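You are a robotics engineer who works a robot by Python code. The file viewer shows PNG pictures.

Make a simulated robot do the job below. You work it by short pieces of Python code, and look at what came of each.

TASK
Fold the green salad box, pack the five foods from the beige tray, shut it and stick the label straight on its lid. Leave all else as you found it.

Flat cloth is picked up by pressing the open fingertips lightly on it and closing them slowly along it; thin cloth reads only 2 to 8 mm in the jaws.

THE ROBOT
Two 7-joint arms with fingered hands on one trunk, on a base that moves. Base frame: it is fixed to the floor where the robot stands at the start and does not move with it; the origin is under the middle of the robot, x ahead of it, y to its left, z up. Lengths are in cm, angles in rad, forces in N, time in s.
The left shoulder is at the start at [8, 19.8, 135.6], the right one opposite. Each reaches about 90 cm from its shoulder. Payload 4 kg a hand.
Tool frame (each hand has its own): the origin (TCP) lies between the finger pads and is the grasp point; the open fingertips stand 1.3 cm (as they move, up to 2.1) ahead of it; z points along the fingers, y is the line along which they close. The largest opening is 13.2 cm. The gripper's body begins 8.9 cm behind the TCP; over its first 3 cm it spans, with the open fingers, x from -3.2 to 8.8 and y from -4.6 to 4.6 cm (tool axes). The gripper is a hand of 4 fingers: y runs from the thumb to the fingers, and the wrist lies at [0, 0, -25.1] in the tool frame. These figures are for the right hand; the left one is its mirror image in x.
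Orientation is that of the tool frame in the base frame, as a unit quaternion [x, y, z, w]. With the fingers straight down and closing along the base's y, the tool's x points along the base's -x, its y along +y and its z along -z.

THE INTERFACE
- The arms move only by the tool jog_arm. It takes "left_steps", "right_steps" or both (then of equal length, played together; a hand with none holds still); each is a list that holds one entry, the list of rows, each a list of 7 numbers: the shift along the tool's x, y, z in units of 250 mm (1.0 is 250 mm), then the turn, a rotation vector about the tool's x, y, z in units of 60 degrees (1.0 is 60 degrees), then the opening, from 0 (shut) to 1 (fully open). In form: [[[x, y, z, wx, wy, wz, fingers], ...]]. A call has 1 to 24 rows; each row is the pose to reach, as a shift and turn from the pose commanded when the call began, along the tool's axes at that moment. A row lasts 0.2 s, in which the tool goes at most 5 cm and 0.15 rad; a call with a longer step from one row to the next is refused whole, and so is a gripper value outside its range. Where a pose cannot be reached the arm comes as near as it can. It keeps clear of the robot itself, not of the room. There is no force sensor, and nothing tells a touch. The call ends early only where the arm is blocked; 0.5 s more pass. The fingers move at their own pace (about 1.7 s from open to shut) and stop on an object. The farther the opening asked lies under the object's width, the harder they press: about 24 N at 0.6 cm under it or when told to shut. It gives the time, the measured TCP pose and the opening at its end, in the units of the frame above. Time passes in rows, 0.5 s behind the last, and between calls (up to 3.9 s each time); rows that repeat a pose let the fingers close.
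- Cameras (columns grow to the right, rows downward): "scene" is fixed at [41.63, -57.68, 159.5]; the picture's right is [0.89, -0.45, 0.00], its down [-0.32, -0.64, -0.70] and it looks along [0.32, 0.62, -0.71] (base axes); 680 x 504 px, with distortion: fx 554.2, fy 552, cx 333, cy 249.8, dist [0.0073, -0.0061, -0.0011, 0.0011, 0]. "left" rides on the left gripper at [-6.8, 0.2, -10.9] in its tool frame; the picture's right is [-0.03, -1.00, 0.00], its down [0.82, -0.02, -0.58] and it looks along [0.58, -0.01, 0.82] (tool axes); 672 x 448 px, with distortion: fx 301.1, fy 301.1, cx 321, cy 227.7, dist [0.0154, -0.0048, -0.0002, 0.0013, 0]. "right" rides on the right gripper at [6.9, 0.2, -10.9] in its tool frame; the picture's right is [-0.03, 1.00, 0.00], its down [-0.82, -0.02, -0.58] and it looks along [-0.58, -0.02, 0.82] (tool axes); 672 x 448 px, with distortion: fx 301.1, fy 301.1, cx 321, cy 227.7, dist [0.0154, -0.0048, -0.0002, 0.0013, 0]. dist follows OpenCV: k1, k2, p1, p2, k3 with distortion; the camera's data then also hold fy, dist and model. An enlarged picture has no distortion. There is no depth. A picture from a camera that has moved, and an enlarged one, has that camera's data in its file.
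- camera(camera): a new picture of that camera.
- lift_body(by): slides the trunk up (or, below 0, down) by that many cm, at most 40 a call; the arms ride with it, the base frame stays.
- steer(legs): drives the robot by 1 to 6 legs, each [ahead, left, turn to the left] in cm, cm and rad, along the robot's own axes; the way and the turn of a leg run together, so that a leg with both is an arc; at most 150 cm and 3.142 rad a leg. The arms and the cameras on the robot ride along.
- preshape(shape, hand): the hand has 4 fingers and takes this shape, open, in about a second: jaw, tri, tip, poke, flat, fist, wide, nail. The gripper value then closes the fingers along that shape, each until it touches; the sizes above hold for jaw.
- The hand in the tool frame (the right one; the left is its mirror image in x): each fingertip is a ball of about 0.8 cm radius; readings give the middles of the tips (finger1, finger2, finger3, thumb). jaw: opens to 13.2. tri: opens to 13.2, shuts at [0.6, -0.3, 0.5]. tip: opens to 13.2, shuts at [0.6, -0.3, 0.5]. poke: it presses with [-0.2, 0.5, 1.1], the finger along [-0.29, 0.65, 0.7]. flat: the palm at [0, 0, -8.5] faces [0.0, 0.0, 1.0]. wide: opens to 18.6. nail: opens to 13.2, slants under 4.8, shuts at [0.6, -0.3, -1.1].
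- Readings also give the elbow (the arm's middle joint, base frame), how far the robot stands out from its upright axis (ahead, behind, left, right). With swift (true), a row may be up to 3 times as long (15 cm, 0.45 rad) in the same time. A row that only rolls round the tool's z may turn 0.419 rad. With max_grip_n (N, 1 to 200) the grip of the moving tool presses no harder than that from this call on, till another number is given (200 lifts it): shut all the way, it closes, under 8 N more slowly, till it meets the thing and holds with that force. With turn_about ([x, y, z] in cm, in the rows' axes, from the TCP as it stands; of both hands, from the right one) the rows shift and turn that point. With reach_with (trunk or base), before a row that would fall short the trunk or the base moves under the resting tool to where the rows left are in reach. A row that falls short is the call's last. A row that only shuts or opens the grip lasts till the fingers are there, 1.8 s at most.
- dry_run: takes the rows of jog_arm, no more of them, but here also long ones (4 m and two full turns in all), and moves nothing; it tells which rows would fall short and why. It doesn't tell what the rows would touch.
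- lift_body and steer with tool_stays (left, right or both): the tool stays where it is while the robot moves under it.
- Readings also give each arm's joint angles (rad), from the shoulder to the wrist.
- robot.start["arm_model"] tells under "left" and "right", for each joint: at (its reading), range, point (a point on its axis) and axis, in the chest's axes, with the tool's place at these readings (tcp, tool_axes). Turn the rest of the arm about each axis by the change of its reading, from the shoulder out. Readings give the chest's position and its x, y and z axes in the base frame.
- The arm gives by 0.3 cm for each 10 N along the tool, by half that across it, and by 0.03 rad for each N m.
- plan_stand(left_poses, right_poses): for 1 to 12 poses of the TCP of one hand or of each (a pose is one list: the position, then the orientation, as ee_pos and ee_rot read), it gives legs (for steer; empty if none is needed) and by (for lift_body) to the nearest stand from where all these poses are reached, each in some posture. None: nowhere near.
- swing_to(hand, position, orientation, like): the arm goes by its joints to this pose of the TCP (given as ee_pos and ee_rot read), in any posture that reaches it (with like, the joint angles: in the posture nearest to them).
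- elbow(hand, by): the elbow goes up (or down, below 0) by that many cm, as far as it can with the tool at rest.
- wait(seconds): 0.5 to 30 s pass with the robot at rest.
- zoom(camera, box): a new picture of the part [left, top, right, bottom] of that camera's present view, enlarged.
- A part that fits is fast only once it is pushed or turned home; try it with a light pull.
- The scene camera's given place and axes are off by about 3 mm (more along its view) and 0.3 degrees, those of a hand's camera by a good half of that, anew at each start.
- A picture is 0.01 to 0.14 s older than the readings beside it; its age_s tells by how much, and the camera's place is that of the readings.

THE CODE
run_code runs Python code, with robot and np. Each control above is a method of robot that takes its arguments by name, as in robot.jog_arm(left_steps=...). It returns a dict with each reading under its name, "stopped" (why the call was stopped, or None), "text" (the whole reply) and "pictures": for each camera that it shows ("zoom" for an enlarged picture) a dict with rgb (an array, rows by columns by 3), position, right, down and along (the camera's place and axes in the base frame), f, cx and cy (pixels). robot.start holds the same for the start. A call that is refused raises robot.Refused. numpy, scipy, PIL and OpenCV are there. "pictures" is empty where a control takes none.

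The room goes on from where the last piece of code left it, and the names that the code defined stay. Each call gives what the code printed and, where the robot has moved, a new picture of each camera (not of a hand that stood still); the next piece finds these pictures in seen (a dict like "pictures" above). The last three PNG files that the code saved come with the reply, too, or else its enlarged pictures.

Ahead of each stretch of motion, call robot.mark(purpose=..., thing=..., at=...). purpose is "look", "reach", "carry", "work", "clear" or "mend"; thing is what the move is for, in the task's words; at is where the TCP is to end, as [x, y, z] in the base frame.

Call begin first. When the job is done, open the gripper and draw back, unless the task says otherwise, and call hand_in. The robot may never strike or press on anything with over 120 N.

Request:
begin()

```text
The code runs in /workdir/runs/start0.
clock: 0.0
left_ee_pos: [39.97, 34.73, 93.88]
left_ee_rot: [0.0, 1.0, -0.001, -0.001]
left_gripper_width: 13.18
left_shape: jaw
left_fingertips: [[-1.75, 7.38, 0.49], [1.85, 7.47, 0.52], [1.8, -7.39, 0.47], [-1.83, -7.44, 0.5]]
left_joint angles: [0.438, -0.555, 1.318, 1.168, 0.986, -2.503, 2.119]
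left_elbow: [12.65, 21.95, 111.58]
right_ee_pos: [31.62, 3.33, 100.72]
right_ee_rot: [0.0, 1.0, 0.0, 0.0]
right_gripper_width: 13.2
right_shape: jaw
right_fingertips: [[1.75, 7.46, 0.52], [-1.9, 7.38, 0.56], [-1.81, -7.45, 0.54], [1.85, -7.36, 0.5]]
right_joint angles: [-0.775, -0.705, 1.583, 1.183, 1.847, 2.861, 1.051]
right_elbow: [11.19, -16.46, 114.75]
trunk travel left (down, up): [-76.5, 7.5]
robot x, y, heading: [0.29, 0.31, 0.001]
stands out: [49.5, 27.5, 43.1, 35.8]
chest position: [0.2, 0.12, 135.56]
chest axes: [[1.0, 0.0, -0.0011], [0.0, 1.0, -0.0007], [0.0011, 0.0007, 1.0]]
at 0 s; pictures: scene, right, left
```

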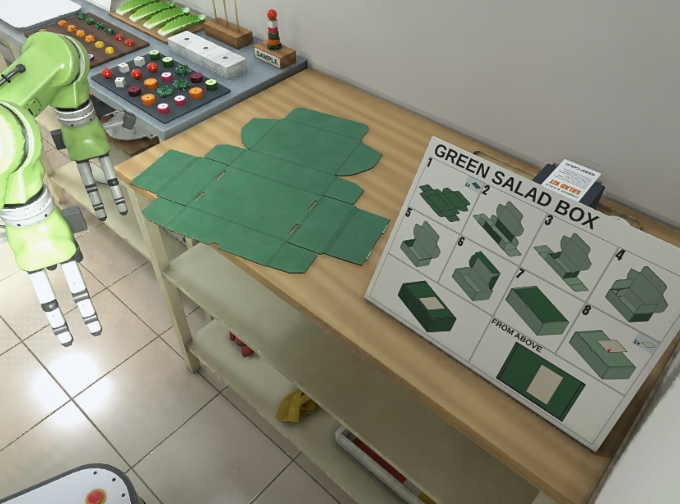

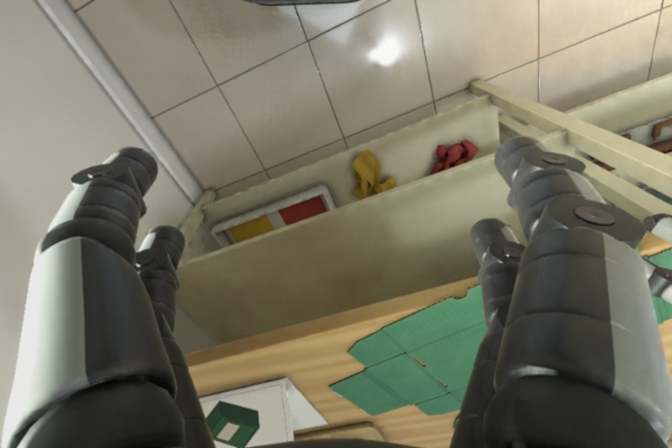

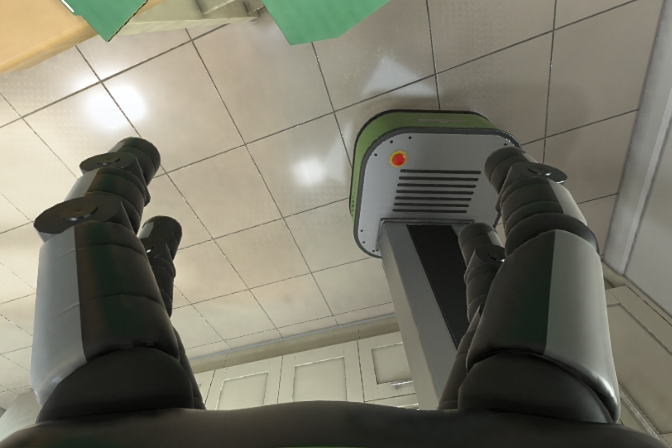

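```python
from PIL import Image
print(robot.start.keys())
print(robot.start['arm_model'])
for k,v in robot.start['pictures'].items():
    print(k,{a:b for a,b in v.items() if a!='rgb'})
def sv(p,name):
    Image.fromarray(np.asarray(p['rgb']).astype('uint8')).save(name)
r=robot.zoom(camera='scene',box=[360,130,680,460]); sv(r['pictures']['zoom'],'a.png'); print({a:b for a,b in r['pictures']['zoom'].items() if a!='rgb'}, r['pictures']['zoom']['rgb'].shape)
r=robot.zoom(camera='scene',box=[120,90,400,290]); sv(r['pictures']['zoom'],'b.png')
r=robot.zoom(camera='scene',box=[470,130,680,270]); sv(r['pictures']['zoom'],'c.png')
```

```text
dict_keys(['stopped', 'text', 'clock', 'left_ee_pos', 'left_ee_rot', 'left_gripper_width', 'left_shape', 'left_fingertips', 'left_joint angles', 'left_elbow', 'right_ee_pos', 'right_ee_rot', 'right_gripper_width', 'right_shape', 'right_fingertips', 'right_joint angles', 'right_elbow', 'trunk travel left (down, up)', 'robot x, y, heading', 'stands out', 'chest position', 'chest axes', 'pictures', 'arm_model'])
{'left': {'at': [0.43808, -0.55432, 1.3179, 1.16745, 0.98681, -2.5035, 2.11953], 'range': [[-1.8675, 1.8675], [-1.15192, 2.16421], [-0.45379, 1.65806], [0.03491, 2.56563], [-2.86234, 2.86234], [-2.86234, 2.86234], [-3.00197, 3.00197]], 'point': [[7.83, 19.65, 10.04], [7.84, 19.66, 0.04], [-0.14, 15.92, -14.26], [12.74, 21.96, -23.88], [22.17, 26.37, -23.79], [39.74, 34.6, -16.45], [39.75, 34.61, -23.45]], 'axis': [[-0.0011, -0.0007, 1.0], [0.4242, -0.9056, -0.0001], [0.4242, -0.9056, -0.0001], [0.4242, -0.9056, -0.0001], [-0.847, -0.3967, -0.3538], [-0.4526, -0.7392, 0.4987], [-0.0014, -0.0011, 1.0]], 'slides': [False, False, False, False, False, False, False], 'tcp': [39.78, 34.63, -41.58], 'tool_axes': [[-1.0, 0.0002, -0.0014], [0.0002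, 1.0, 0.0011], [0.0014, 0.0011, -1.0]]}, 'right': {'at': [-0.77475, -0.70546, 1.58249, 1.18351, 1.84708, 2.86007, 1.05104], 'range': [[-1.8675, 1.8675], [-1.15192, 2.16421], [-0.45379, 1.65806], [0.03491, 2.56563], [-2.86234, 2.86234], [-2.86234, 2.86234], [-3.00197, 3.00197]], 'point': [[7.83, -19.85, 10.01], [7.84, -19.85, 0.01], [0.08, -27.46, -12.79], [10.96, -16.81, -20.74], [18.33, -9.59, -19.31], [31.4, 3.21, -9.53], [31.41, 3.22, -16.53]], 'axis': [[0.0011, 0.0007, -1.0], [0.6996, -0.7146, 0.0003], [0.6996, -0.7146, 0.0003], [0.6996, -0.7146, 0.0003], [0.6301, 0.617, 0.4715], [0.4308, 0.752, -0.499], [0.0013, 0.0009, -1.0]], 'slides': [False, False, False, False, False, False, False], 'tcp': [31.43, 3.23, -34.67], 'tool_axes': [[-1.0, 0.0001, -0.0012], [0.0001, 1.0, 0.0009], [0.0013, 0.0009, -1.0]]}}
scene {'position': array([ 41.63, -57.68, 159.5 ]), 'right': array([ 0.8909, -0.4542,  0.    ]), 'down': array([-0.324 , -0.6356, -0.7007]), 'along': array([ 0.3182,  0.6242, -0.7135]), 'f': 554.2, 'cx': 333.0, 'cy': 249.8, 'fy': 552.0, 'dist': array([ 0.0073, -0.0061, -0.0011,  0.0011,  0.    ]), 'model': 'radial', 'age_s': 0.056}
right {'position': array([ 25.03,   3.51, 111.58]), 'right': array([ 0.0256,  0.9997, -0.0012]), 'down': array([ 0.8167, -0.0202,  0.5768]), 'along': array([ 0.5766, -0.0158, -0.8169]), 'f': 301.1, 'cx': 321.0, 'cy': 227.7, 'fy': 301.1, 'dist': array([ 0.0154, -0.0048, -0.0002,  0.0013,  0.    ]), 'model': 'radial', 'age_s': 0.017}
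left {'position': array([ 46.62,  34.9 , 104.65]), 'right': array([ 2.470e-02, -9.997e-01,  7.000e-04]), 'down': array([-0.8154, -0.0198,  0.5786]), 'along': array([-0.5784, -0.0149, -0.8156]), 'f': 301.1, 'cx': 321.0, 'cy': 227.7, 'fy': 301.1, 'dist': array([ 0.0154, -0.0048, -0.0002,  0.0013,  0.    ]), 'model': 'radial', 'age_s': 0.027}
{'position': array([ 41.63, -57.68, 159.5 ]), 'right': array([ 0.8909, -0.4542,  0.    ]), 'down': array([-0.324 , -0.6356, -0.7007]), 'along': array([ 0.3182,  0.6242, -0.7135]), 'f': 847.9, 'cx': 148.4, 'cy': 183.7, 'age_s': 0.056} (507, 680, 3)
at 0 s; pictures: a.png, b.png, c.png
```

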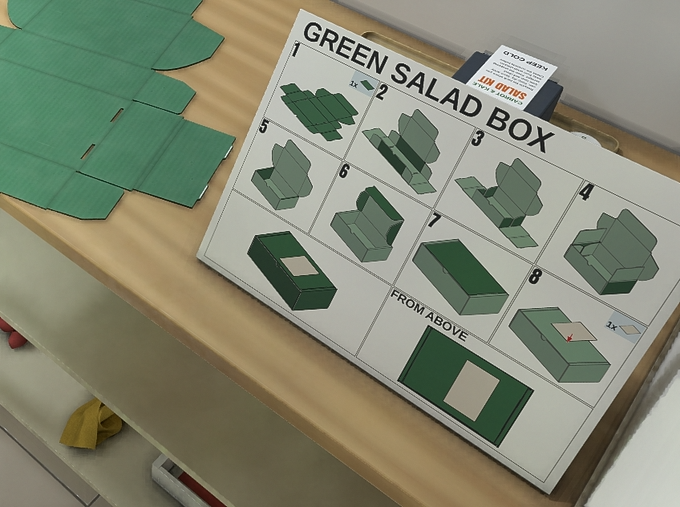

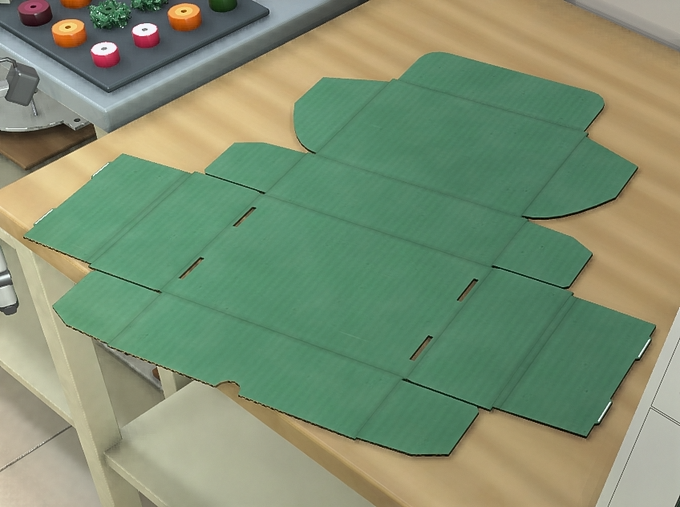

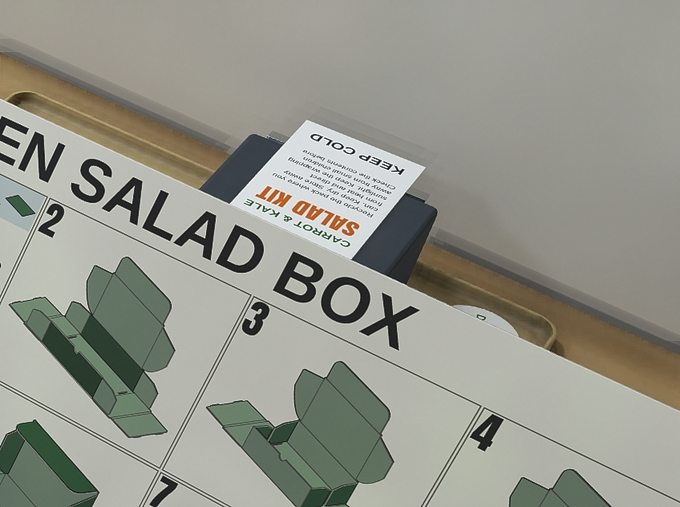

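```python
r=robot.zoom(camera='scene',box=[400,160,540,265]); sv(r['pictures']['zoom'],'a.png')
r=robot.zoom(camera='scene',box=[530,220,680,332]); sv(r['pictures']['zoom'],'b.png')
r=robot.zoom(camera='scene',box=[380,210,520,340]); sv(r['pictures']['zoom'],'c.png')
```

```text
at 0 s; pictures: a.png, b.png, c.png
```

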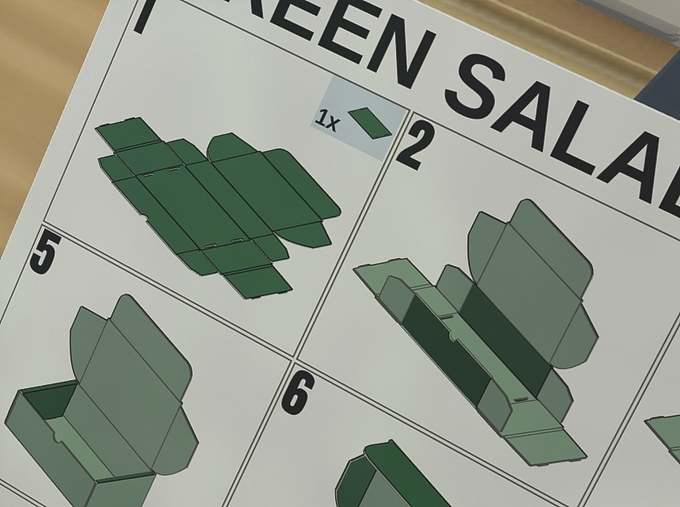

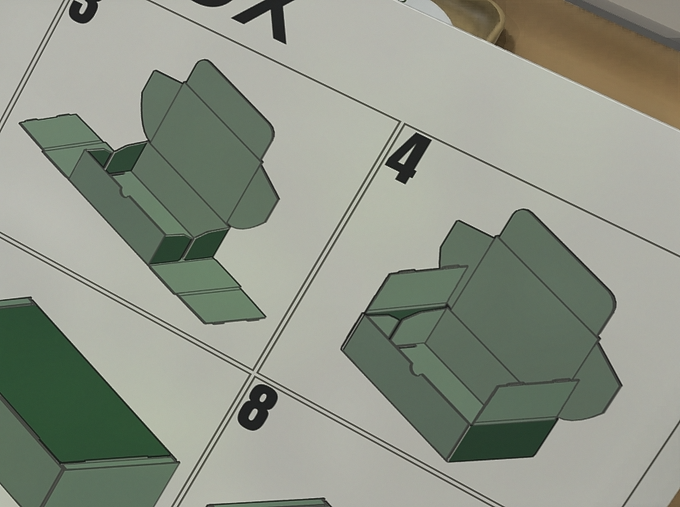

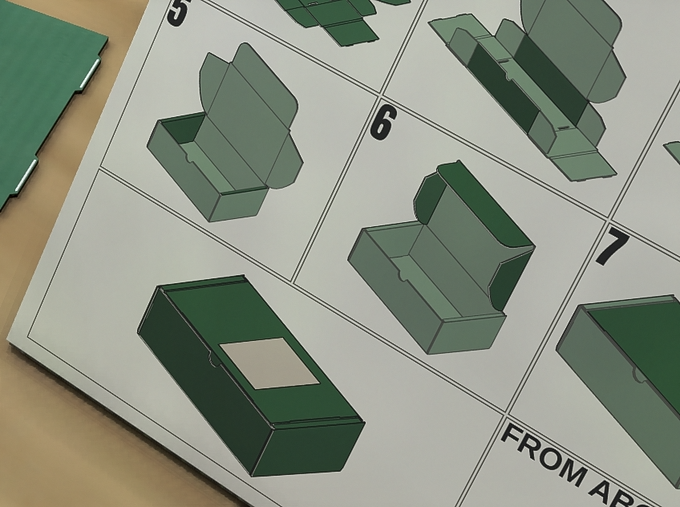

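```python
r=robot.zoom(camera='scene',box=[480,270,670,430]); sv(r['pictures']['zoom'],'a.png')
r=robot.zoom(camera='right',box=[150,250,480,448]); sv(r['pictures']['zoom'],'b.png')
r=robot.zoom(camera='scene',box=[0,0,340,200]); sv(r['pictures']['zoom'],'c.png')
```

```text
at 0 s; pictures: a.png, b.png, c.png
```

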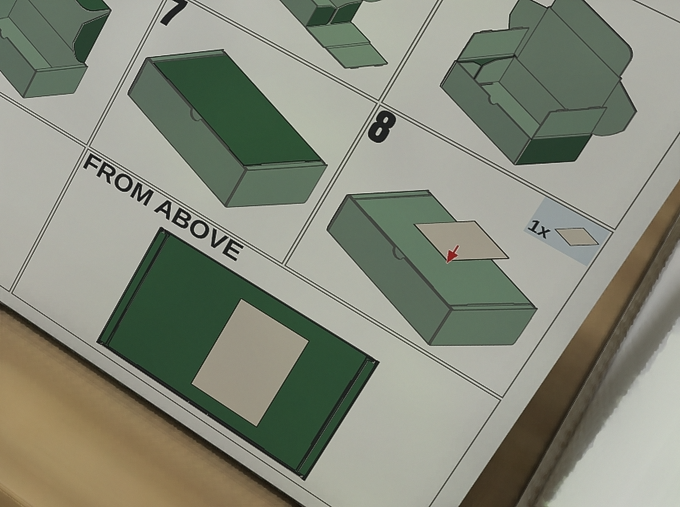

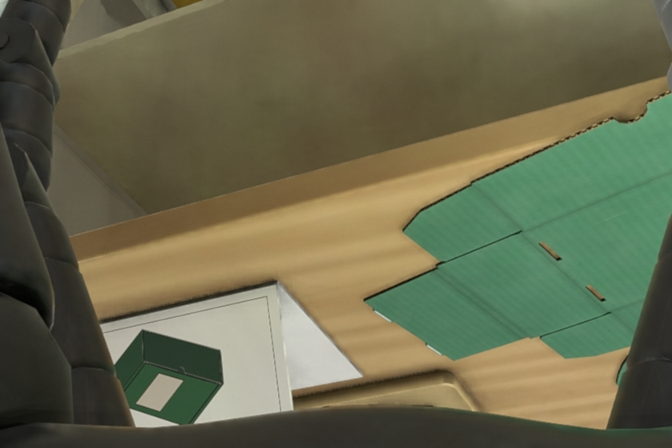

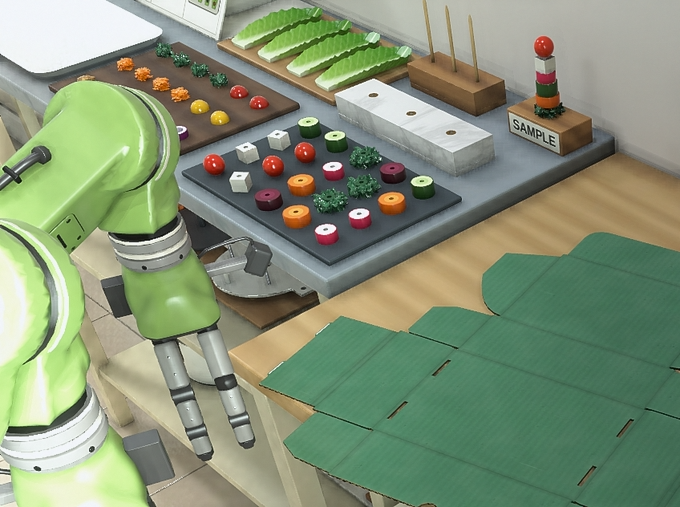

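```python
import cv2
from scipy.spatial.transform import Rotation as Rot
def ray(p,u,v):
    K=np.array([[p['f'],0,p['cx']],[0,p.get('fy',p['f']),p['cy']],[0,0,1.]])
    if 'dist' in p and p['dist'] is not None:
        x,y=cv2.undistortPoints(np.array([[[u,v]]],float),K,np.array(p['dist'],float))[0,0]
    else:
        x=(u-p['cx'])/K[0,0]; y=(v-p['cy'])/K[1,1]
    d=x*np.array(p['right'])+y*np.array(p['down'])+np.array(p['along'])
    return np.array(p['position'],float), d/np.linalg.norm(d)
def proj(p,X):
    X=np.atleast_2d(np.array(X,float))-np.array(p['position'])
    c=np.stack([X@np.array(p['right']),X@np.array(p['down']),X@np.array(p['along'])],1)
    x=c[:,0]/c[:,2]; y=c[:,1]/c[:,2]
    if 'dist' in p and p['dist'] is not None:
        k1,k2,p1,p2,k3=p['dist']; r2=x*x+y*y
        rad=1+k1*r2+k2*r2*r2+k3*r2**3
        x,y=x*rad+2*p1*x*y+p2*(r2+2*x*x), y*rad+p1*(r2+2*y*y)+2*p2*x*y
    return np.stack([p['f']*x+p['cx'],p.get('fy',p['f'])*y+p['cy']],1)
def onz(p,u,v,z):
    o,d=ray(p,u,v); return o+d*(z-o[2])/d[2]
def tri(*obs):
    A=np.zeros((3,3));b=np.zeros(3);R=[]
    for p,u,v in obs:
        o,d=ray(p,u,v);M=np.eye(3)-np.outer(d,d);A+=M;b+=M@o;R.append((o,d))
    X=np.linalg.solve(A,b)
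    return X,[float(np.linalg.norm(np.cross(X-o,d))) for o,d in R]
def zm(cam,box,name=None):
    p=robot.zoom(camera=cam,box=[int(b) for b in box])['pictures']['zoom']
    if name: sv(p,name)
    return p
np.set_printoptions(precision=2,suppress=True,linewidth=160)
zs=zm('scene',[270,185,400,281],'a.png')
zr=zm('right',[320,310,455,425],'b.png')
zs2=zm('scene',[120,135,250,231],'c.png')
```

```text
at 0 s; pictures: a.png, b.png, c.png
```

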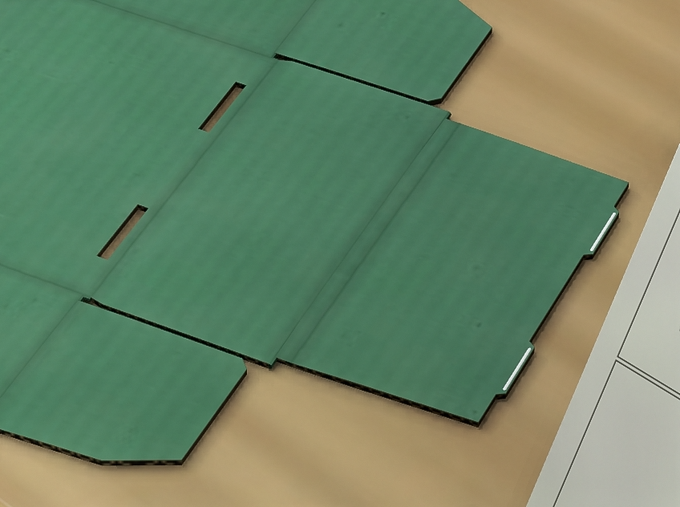

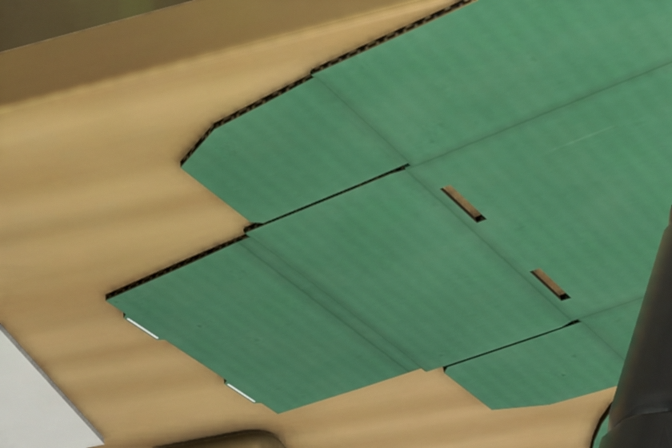

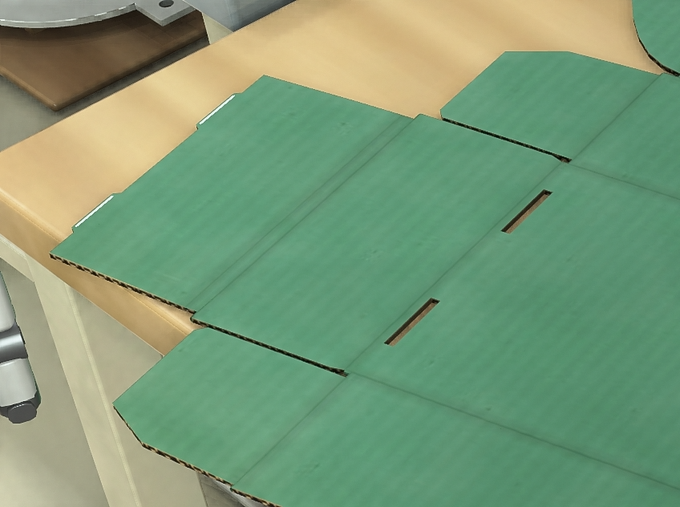

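```python
pairs=[((479,421),(107,299)),((628,182),(278,412)),((182,459),(182,164)),((101,460),(216,126)),((492,30),(493,409)),((122,232),(463,204)),((222,106),(550,284))]
for a,b in pairs:
    print(tri((zs,*a),(zr,*b)))
S0=robot.start['pictures']['scene']
def topdown(p,z,x0,x1,y0,y1,s=10,name=None,grid=5):
    # image: up = +x, left=+y
    H=int((x1-x0)*s);W=int((y1-y0)*s)
    xs=x1-(np.arange(H)+.5)/s; ys=y1-(np.arange(W)+.5)/s
    X,Y=np.meshgrid(xs,ys,indexing='ij')
    P=np.stack([X.ravel(),Y.ravel(),np.full(X.size,z)],1)
    uv=proj(p,P).reshape(H,W,2).astype('float32')
    im=cv2.remap(np.asarray(p['rgb']).astype('uint8'),uv[...,0],uv[...,1],cv2.INTER_CUBIC)
    if grid:
        ov=im.copy()
        for x in np.arange(np.ceil(x0/grid)*grid,x1,grid):
            r=int((x1-x)*s); cv2.line(ov,(0,r),(W,r),(255,255,255),1); cv2.putText(im,'%g'%x,(2,r-2),0,0.4,(255,0,0),1); cv2.putText(ov,'%g'%x,(2,r-2),0,0.4,(255,0,0),1)
        for y in np.arange(np.ceil(y0/grid)*grid,y1,grid):
            c=int((y1-y)*s); cv2.line(ov,(c,0),(c,H),(255,255,255),1); cv2.putText(im,'%g'%y,(c+2,12),0,0.4,(255,0,0),1); cv2.putText(ov,'%g'%y,(c+2,12),0,0.4,(255,0,0),1)
        im=cv2.addWeighted(im,0.75,ov,0.25,0)
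    if name: Image.fromarray(im).save(name)
    return im
```

```text
(array([78.65,  3.14, 83.8 ]), [0.4744253579455104, 0.47442535794550084])
(array([89.95, 11.65, 83.81]), [0.5089752908829295, 0.5089752908829301])
(array([68.42,  6.32, 83.69]), [0.4169173744576858, 0.4169173744576904])
(array([65.85,  7.58, 83.7 ]), [0.42593425828251036, 0.4259342582825081])
(array([89.84, 22.39, 83.73]), [0.6219396461156448, 0.6219396461156579])
(array([71.25, 17.95, 83.84]), [0.49428293158027453, 0.4942829315802486])
(array([77.79, 22.87, 83.81]), [0.49582616997628853, 0.49582616997628426])
at 0 s; pictures: none, as the robot has not moved
```

```python
topdown(S0,83.8,40,130,-50,80,s=8,name='a.png',grid=10)
zb=zm('scene',[120,95,400,290])
topdown(zb,83.8,45,110,-5,70,s=14,name='b.png',grid=5)
```

```text
at 0 s; pictures: a.png, b.png
```

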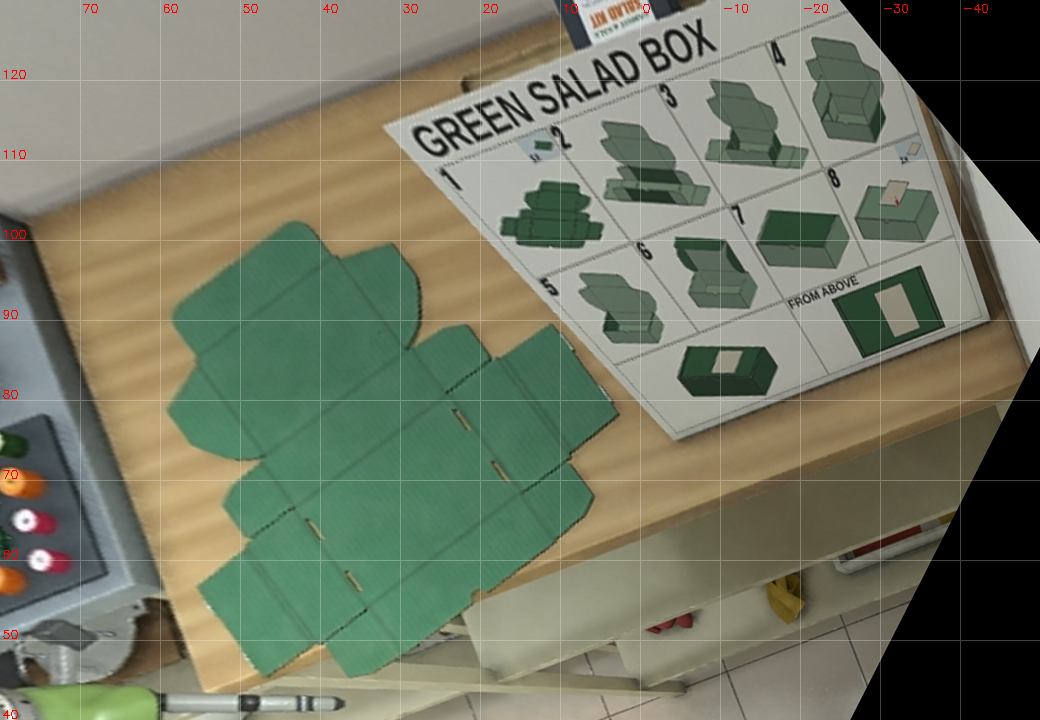

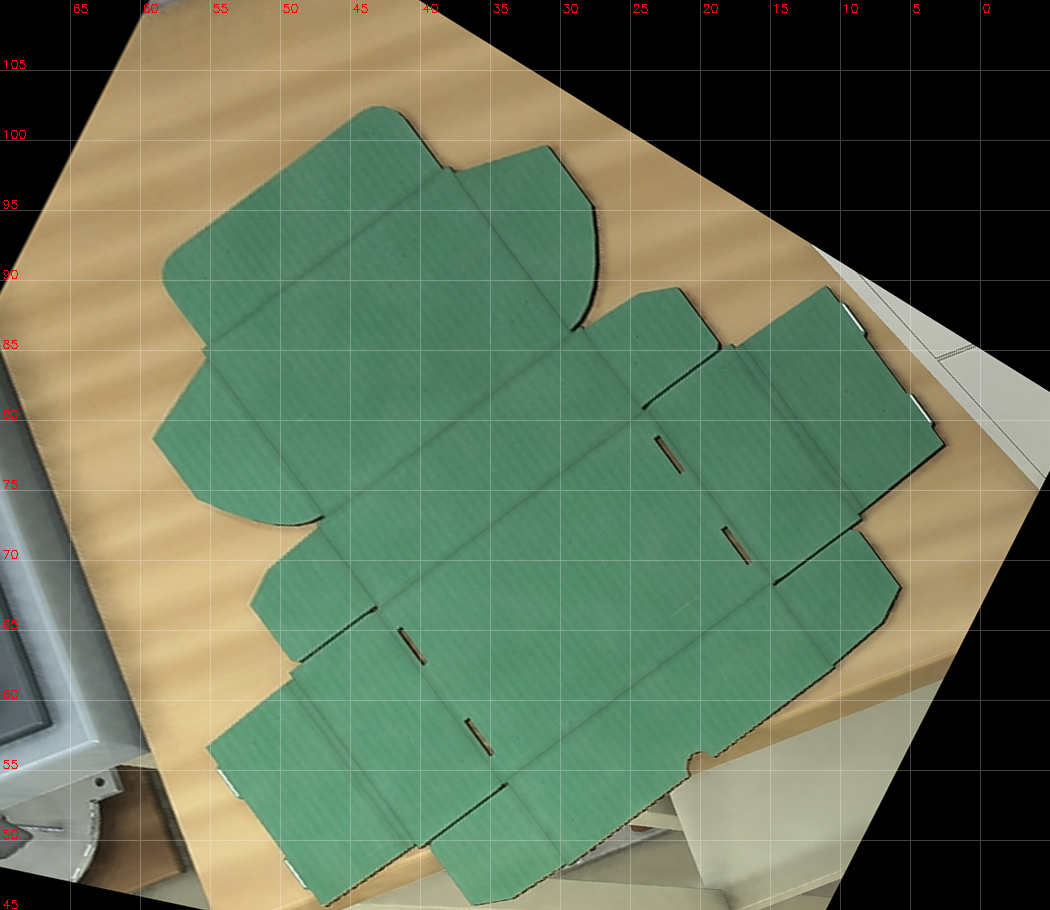

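```python
def rect(p,O,A,B,a0,a1,b0,b1,s=14,name=None,grid=5):
    # plane O + a*A + b*B ; image up=+a, left=+b
    H=int((a1-a0)*s);W=int((b1-b0)*s)
    aa=a1-(np.arange(H)+.5)/s; bb=b1-(np.arange(W)+.5)/s
    X,Y=np.meshgrid(aa,bb,indexing='ij')
    P=np.array(O)+X.ravel()[:,None]*np.array(A)+Y.ravel()[:,None]*np.array(B)
    uv=proj(p,P).reshape(H,W,2).astype('float32')
    im=cv2.remap(np.asarray(p['rgb']).astype('uint8'),uv[...,0],uv[...,1],cv2.INTER_CUBIC)
    if grid:
        ov=im.copy()
        for x in np.arange(np.ceil(a0/grid)*grid,a1,grid):
            r=int((a1-x)*s); cv2.line(ov,(0,r),(W,r),(255,255,255),1)
            for t in (im,ov): cv2.putText(t,'%g'%x,(2,r-2),0,0.4,(255,0,0),1)
        for y in np.arange(np.ceil(b0/grid)*grid,b1,grid):
            c=int((b1-y)*s); cv2.line(ov,(c,0),(c,H),(255,255,255),1)
            for t in (im,ov): cv2.putText(t,'%g'%y,(c+2,12),0,0.4,(255,0,0),1)
        im=cv2.addWeighted(im,0.8,ov,0.2,0)
    if name: Image.fromarray(im).save(name)
    return im
th=np.radians(36.7)
U=np.array([np.cos(th),np.sin(th),0]);V=np.array([-np.sin(th),np.cos(th),0]);Z=np.array([0,0,1.])
rect(zb,[67.4,28.95,83.8],U,V,-18,42,-31,31,s=20,name='a.png')
zm('scene',[0,190,150,360],'b.png')
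zm('left',[30,120,230,300],'c.png')
```

```text
at 0 s; pictures: a.png, b.png, c.png
```

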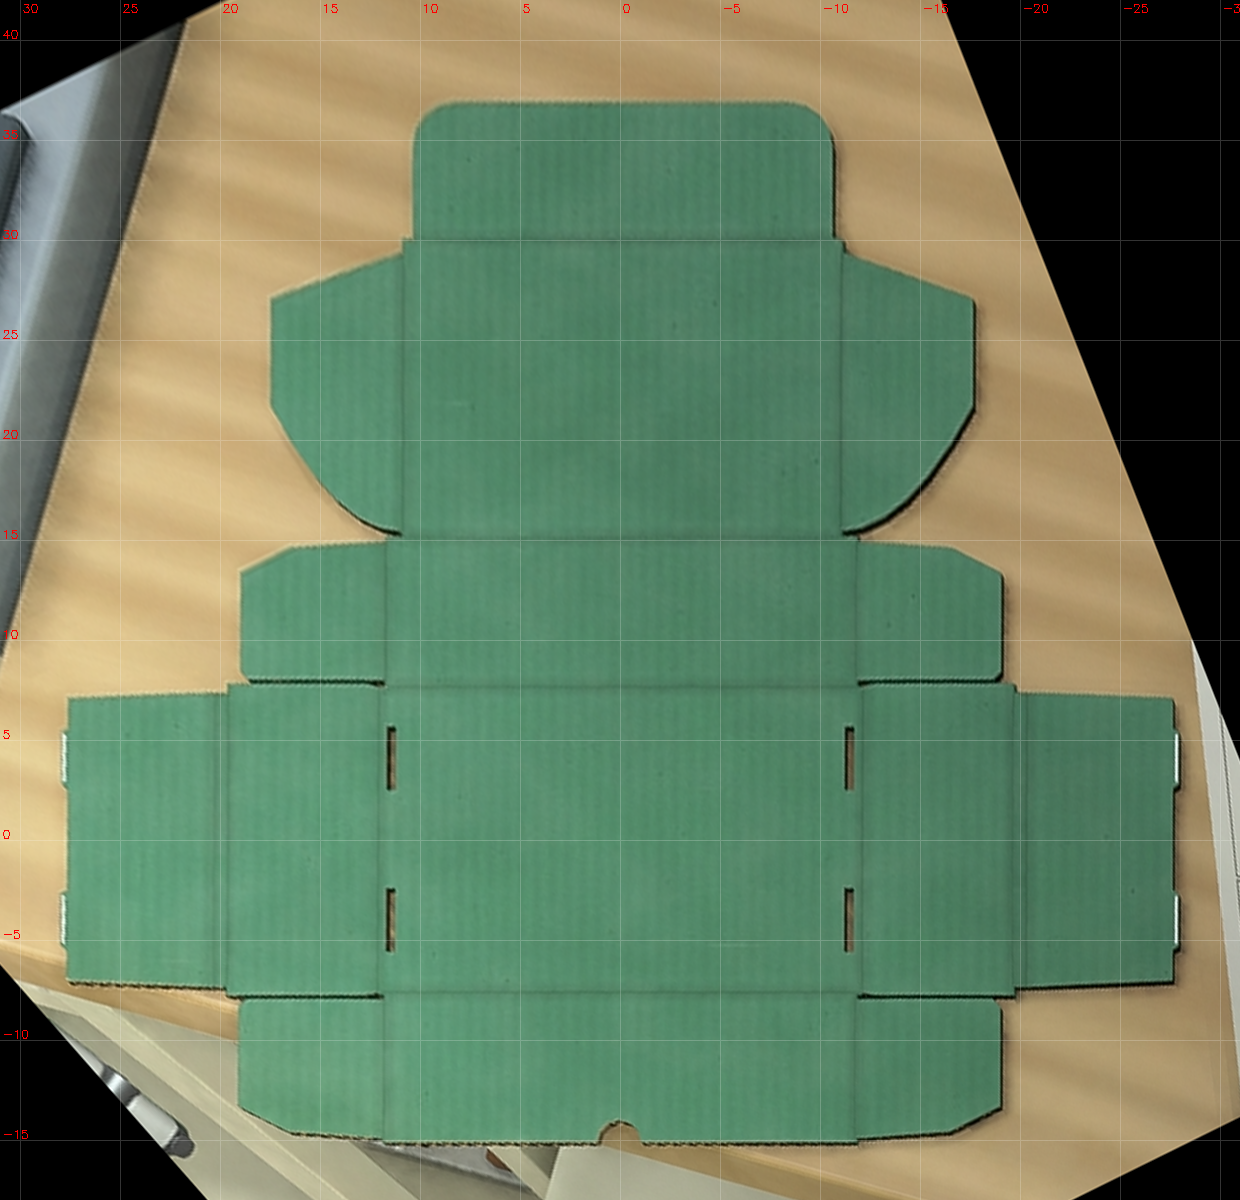

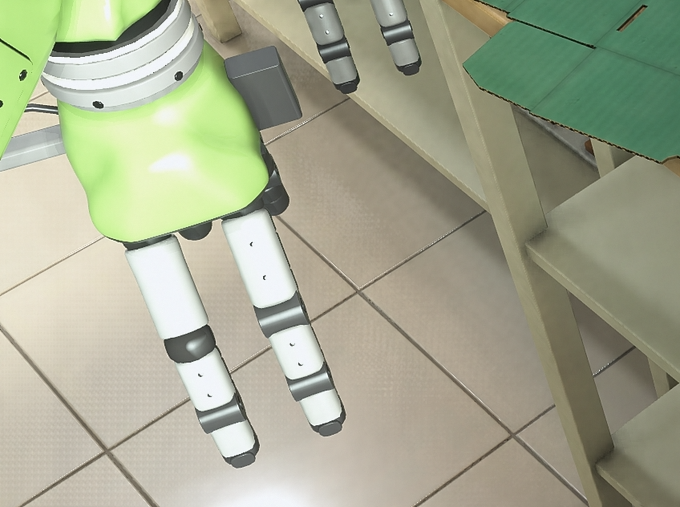

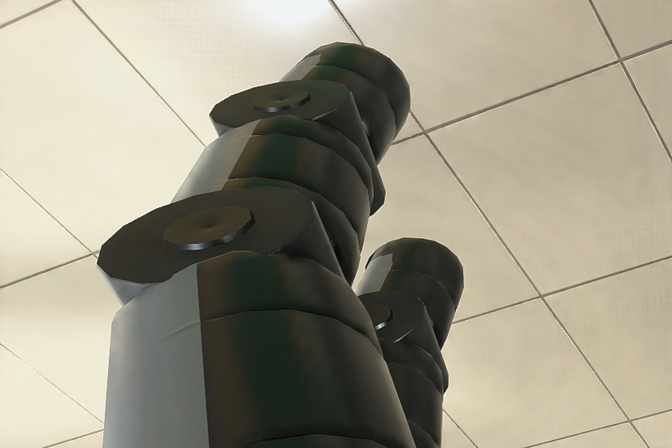

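```python
ZT=83.5
BL=onz(S0,364.5,298.5,ZT); BR=onz(S0,597,452,ZT); print(BL,BR,np.linalg.norm(BL-BR))
e=(BR-BL)/np.linalg.norm(BR-BL)
def onplane(p,u,v,O,n):
    o,d=ray(p,u,v); return o+d*((np.array(O)-o)@n)/(d@n)
TL=onplane(S0,432.5,136,BL,e); print('TL',TL, np.linalg.norm(TL-BL), np.degrees(np.arctan2(e[1],e[0])))
for nm,uv in dict(FL=(114,168),FR=(600,481),BLt=(308,68),Bk=(679,231),tray1=(472,152),tray2=(641,222)).items():
    print(nm,onz(S0,*uv,ZT), onz(S0,*uv,ZT+2))
R0=robot.start['pictures']['right']; L0=robot.start['pictures']['left']
print('wedge back', onz(R0,150+361/672*330,250+376/448*220-11,ZT))
zq=zm('right',[200,360,420,448],'a.png')
topdown(L0,25,-50,50,-50,50,s=7,name='b.png',grid=10)
topdown(R0,0,0,130,-110,80,s=5,name='c.png',grid=10)
```

```text
[74.98 -4.52 83.5 ] [ 90.43 -43.9   83.5 ] 42.30005550834562
TL [ 89.07   1.01 109.9 ] 30.43223244513862 -68.57791030140075
FL [43.39 54.19 83.5 ] [43.34 51.24 85.5 ]
FR [ 87.72 -47.1   83.5 ] [ 86.51 -47.38  85.5 ]
BLt [102.11  76.61  83.5 ] [100.52  73.08  85.5 ]
Bk [138.89 -17.69  83.5 ] [136.33 -18.74  85.5 ]
tray1 [118.77  22.61  83.5 ] [116.74  20.49  85.5 ]
tray2 [134.33 -12.39  83.5 ] [131.89 -13.58  85.5 ]
wedge back [95.04  2.96 83.5 ]
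at 0 s; pictures: a.png, b.png, c.png
```

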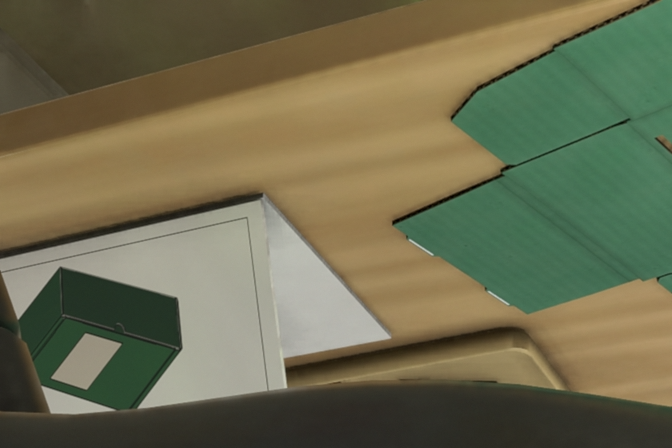

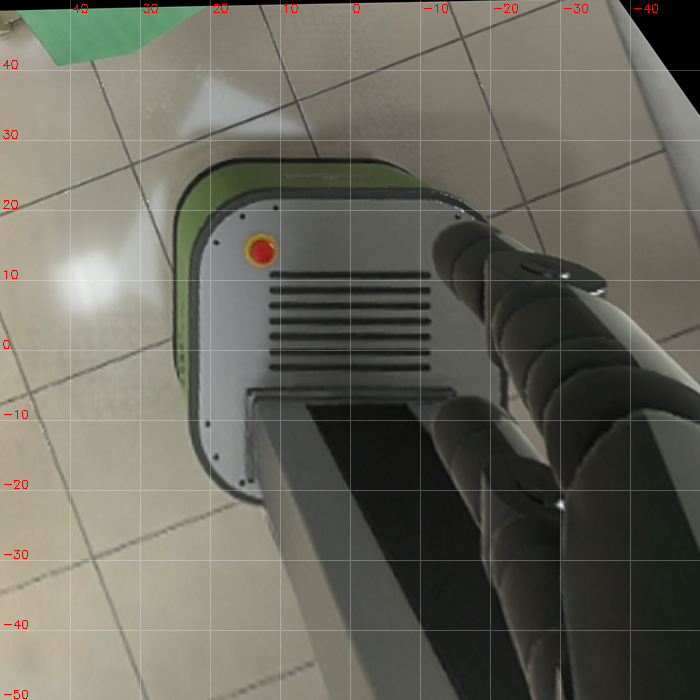

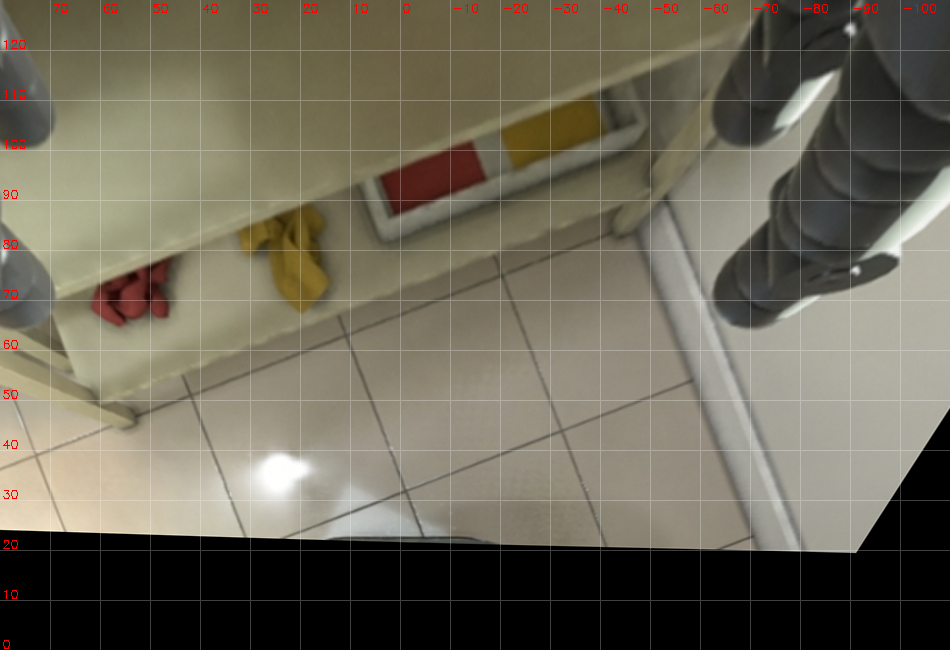

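```python
src=r'''
import numpy as np, cv2
from scipy.spatial.transform import Rotation as Rot, Slerp
from scipy.optimize import least_squares
AM=robot.start['arm_model']
def rv(ax,a):
    ax=np.asarray(ax,float); ax=ax/np.linalg.norm(ax)
    K=np.array([[0,-ax[2],ax[1]],[ax[2],0,-ax[0]],[-ax[1],ax[0],0]])
    return np.eye(3)+np.sin(a)*K+(1-np.cos(a))*K@K
def fk(h,q,chest):
    m=AM[h]; cp,cR=chest
    R=np.eye(3); t=np.zeros(3); pts=[]; axs=[]
    for i in range(7):
        p=np.array(m['point'][i]); a=np.array(m['axis'][i])
        pts.append(cp+cR@(R@p+t)); axs.append(cR@R@a)
        Ri=rv(a,q[i]-m['at'][i]); t=t+R@(p-Ri@p); R=R@Ri
    T=np.array(m['tool_axes']).T
    return cp+cR@(R@np.array(m['tcp'])+t), cR@R@T, np.array(pts), np.array(axs)
def jac(h,q,chest):
    p,R,pts,axs=fk(h,q,chest)
    return p,R,np.vstack([np.cross(axs,p-pts).T,axs.T*20])
def ik(h,P,Rm,chest,q0,it=60,center=0.0):
    lo,hi=np.array(AM[h]['range']).T; q=np.array(q0,float)
    for k in range(it):
        p,R,J=jac(h,q,chest)
        e=np.r_[P-p,20*Rot.from_matrix(Rm@R.T).as_rotvec()]
        if np.linalg.norm(e)<0.01 and (center==0 or k>6): break
        w=np.ones(7)
        for _ in range(3):
            Jw=J*w
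            Ji=Jw.T@np.linalg.inv(Jw@Jw.T+0.5*np.eye(6))
            dq=w*(Ji@e)
            if center and k<6:
                g=-(2*(q-(lo+hi)/2)/(hi-lo))**5*center
                dq+=w*((np.eye(7)-Ji@Jw)@g)
            bad=((q+dq<lo)&(dq<0))|((q+dq>hi)&(dq>0))
            if not (bad&(w>0)).any(): break
            w[bad]=0
        m=np.abs(dq).max()
        if m>0.3: dq*=0.3/m
        q=np.clip(q+dq,lo,hi)
    p,R,_,_=fk(h,q,chest)
    return q,np.linalg.norm(P-p),np.linalg.norm(Rot.from_matrix(Rm@R.T).as_rotvec())
def ik_all(h,P,Rm,chest,n=14,seed=0):
    rs=np.random.RandomState(seed); lo,hi=np.array(AM[h]['range']).T; out=[]
    for i in range(n):
        q0=lo+(hi-lo)*(0.15+0.7*rs.rand(7)); q0[0]=0
        q,ep,er=ik(h,P,Rm,chest,q0,it=80)
        if ep<0.1 and er<0.01:
            for _ in range(4): q,ep,er=ik(h,P,Rm,chest,q,center=0.15)
            if not any(np.abs(q-o)[4:].max()<0.8 for o in out): out.append(q)
    return out
def track(h,poses,chest,q0):
    q=np.array(q0); out=[]
    for P,Rm in poses:
        q,ep,er=ik(h,P,Rm,chest,q,center=0.03); out.append((q.copy(),ep,er))
    return out
def chest_of(r): return np.array(r['chest position'],float), np.array(r['chest axes'],float).T
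def Rz(a): return rv([0,0,1],a)
def toolR(z,y=None,x=None):
    z=np.array(z,float); z/=np.linalg.norm(z)
    if y is not None:
        y=np.array(y,float); y=y-z*(y@z); y/=np.linalg.norm(y); x=np.cross(y,z)
    else:
        x=np.array(x,float); x=x-z*(x@z); x/=np.linalg.norm(x); y=np.cross(z,x)
    return np.stack([x,y,z],1)
'''
open('kin.py','w').write(src); exec(src)
ch=chest_of(robot.start)
for h in ('left','right'):
    p,R,pts,axs=fk(h,robot.start[h+'_joint angles'],ch); print(p,robot.start[h+'_ee_pos'],pts[3])
# box frame
class Fr:
    def __init__(s,o,th): s.o=np.array(o,float); s.th=th; s.R=Rz(th)
    def p(s,*x): 
        x=np.array(x[0] if len(x)==1 else x,float); return s.o+x@s.R.T
    def inv(s,P): return (np.array(P,float)-s.o)@s.R
    def r(s,z,y=None,x=None): return s.R@toolR(z,y,x)
B=Fr([67.4,28.95,83.5],np.radians(36.7))
def mkchest(u,v,z,dth=0): 
    c=B.p(u,v,0); c[2]=z; return c,Rz(B.th+dth)
c1=mkchest(-48,0,130)
tests={'L wing cam out':('left',B.p(18,16,1),B.r([0.5,-0.6,-0.7],y=[0,0,1])),
'L wing b':('left',B.p(18,16,1),B.r([0.5,-0.6,-0.7],y=[0,0,-1])),
'L down camnear':('left',B.p(0,10,2),B.r([0,0,-1],y=[0,-1,0])),
'L down camfar':('left',B.p(0,10,2),B.r([0,0,-1],y=[0,1,0])),
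'L down camout':('left',B.p(0,10,2),B.r([0,0,-1],x=[0,-1,0])),
'R down camnear':('right',B.p(0,-10,2),B.r([0,0,-1],y=[0,1,0])),
'R down camout':('right',B.p(0,-10,2),B.r([0,0,-1],x=[0,-1,0])),
'R hold tilt camup':('right',B.p(0,-3,1),B.r([0.7,0.2,-0.7],x=[0,0,1])),
'R hold tilt camdown':('right',B.p(0,-3,1),B.r([0.7,0.2,-0.7],x=[0,0,-1])),
'R hold tilt camright':('right',B.p(0,-3,1),B.r([0.7,0.2,-0.7],x=[0,-1,0])),
'L hook':('left',B.p(-15,9,0),B.r([0.8,-0.3,-0.4],x=[0,-1,0])),
}
for k,(h,P,Rm) in tests.items():
    print(k); 
    for q in ik_all(h,P,Rm,c1): print('   ',q, 'elbow',B.inv(fk(h,q,c1)[2][3]))
```

```text
[39.92 34.72 93.91] [39.97, 34.73, 93.88] [ 12.9   22.06 111.65]
[ 31.58   3.35 100.88] [31.62, 3.33, 100.72] [ 11.15 -16.69 114.83]
L wing cam out
    [ 0.23  0.27  0.31  1.09  1.22 -1.55 -0.72] elbow [-23.9   23.44  18.27]
L wing b
    [ 0.23  0.35  0.12  1.22  1.22 -1.57  2.45] elbow [-23.91  23.44  17.48]
L down camnear
    [-0.24 -0.14  0.85  1.22  2.15  2.51  0.81] elbow [-28.96  16.99  19.63]
    [-0.24 -0.29  1.23  0.88  0.83 -2.28 -0.51] elbow [-29.64  17.15  23.38]
L down camfar
    [-0.24 -0.36  1.42  0.66  0.75 -2.15  2.55] elbow [-29.85  17.2   25.84]
L down camout
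    [-0.24 -0.13  0.83  1.23  2.14  2.52 -0.77] elbow [-28.92  16.98  19.46]
    [-0.24 -0.14  0.87  1.2   0.99 -2.5  -1.92] elbow [-29.    17.    19.78]
R down camnear
    [-0.24 -0.14  0.86  1.21  2.15  2.51  0.82] elbow [-28.94 -17.09  19.64]
    [-0.24 -0.29  1.23  0.87  0.83 -2.28 -0.5 ] elbow [-29.62 -17.26  23.39]
R down camout
    [-0.24 -0.12  0.83  1.23  2.14  2.53 -0.77] elbow [-28.9  -17.08  19.43]
    [-0.24 -0.14  0.87  1.2   0.99 -2.5  -1.92] elbow [-28.99 -17.1   19.8 ]
R hold tilt camup
    [-0.48 -0.41  0.31  1.93  0.17 -1.23  2.14] elbow [-44.39 -22.06  14.02]
R hold tilt camdown
    [-0.48 -0.33  0.17  2.01  2.63  1.25  1.45] elbow [-44.31 -22.02  13.49]
    [-0.48 -0.35  0.2   2.    0.18 -1.24 -1.  ] elbow [-44.32 -22.02  13.58]
R hold tilt camright
    [-0.48 -0.45  0.38  1.89  2.64  1.21  0.09] elbow [-44.43 -22.08  14.36]
    [-0.48 -0.35  0.19  2.    0.18 -1.24 -2.38] elbow [-44.33 -22.03  13.57]
L hook
    [-0.62 -0.87 -0.04  2.2   2.12  0.34  1.1 ] elbow [-59.49  33.39  22.39]
    [-0.62 -0.86 -0.06  2.21 -0.85 -0.34 -1.88] elbow [-59.5   33.39  22.37]
at 0 s; pictures: none, as the robot has not moved
```

```python
def leg_to(r,x,y,hd):
    x0,y0,h0=r['robot x, y, heading']; d=Rz(-h0)[:2,:2]@np.array([x-x0,y-y0]); t=hd-h0
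    if abs(t)<1e-4: return [float(d[0]),float(d[1]),0.]
    M=np.array([[np.sin(t)/t,-(1-np.cos(t))/t],[(1-np.cos(t))/t,np.sin(t)/t]])
    a=np.linalg.solve(M,d); return [float(a[0]),float(a[1]),float(t)]
tgt=B.p(-50,0,0); lg=leg_to(robot.start,tgt[0],tgt[1],B.th); print(tgt,lg)
robot.mark(purpose='reach',thing='green salad box blank',at=[50.6,20.2,100.7])
r=robot.steer(legs=[lg]); print(r['text'])
```

```text
[27.31 -0.93 83.5 ] [25.687124686908017, -9.864869897826038, 0.639535835481919]
clock: 2.7
left_ee_pos: [38.75, 50.49, 93.77]
left_ee_rot: [-0.312, 0.95, -0.001, -0.002]
left_gripper_width: 13.18
left_shape: jaw
left_fingertips: [[-1.75, 7.38, 0.49], [1.85, 7.47, 0.52], [1.8, -7.39, 0.47], [-1.83, -7.44, 0.5]]
left_joint angles: [0.438, -0.553, 1.319, 1.164, 0.988, -2.505, 2.121]
left_elbow: [24.43, 24.03, 111.59]
right_ee_pos: [50.79, 20.28, 100.69]
right_ee_rot: [-0.312, 0.95, -0.001, -0.002]
right_gripper_width: 13.2
right_shape: jaw
right_fingertips: [[1.75, 7.46, 0.52], [-1.9, 7.38, 0.56], [-1.81, -7.45, 0.54], [1.85, -7.36, 0.5]]
right_joint angles: [-0.775, -0.705, 1.585, 1.178, 1.847, 2.861, 1.049]
right_elbow: [46.08, -8.1, 114.84]
trunk travel left (down, up): [-76.5, 7.5]
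robot x, y, heading: [27.27, -1.23, 0.634]
stands out: [49.6, 27.5, 43.1, 35.8]
chest position: [27.43, -0.95, 135.58]
chest axes: [[0.8052, 0.593, -0.0024], [-0.593, 0.8052, -0.0006], [0.0016, 0.0019, 1.0]]
at 3 s; pictures: scene, right, left
```

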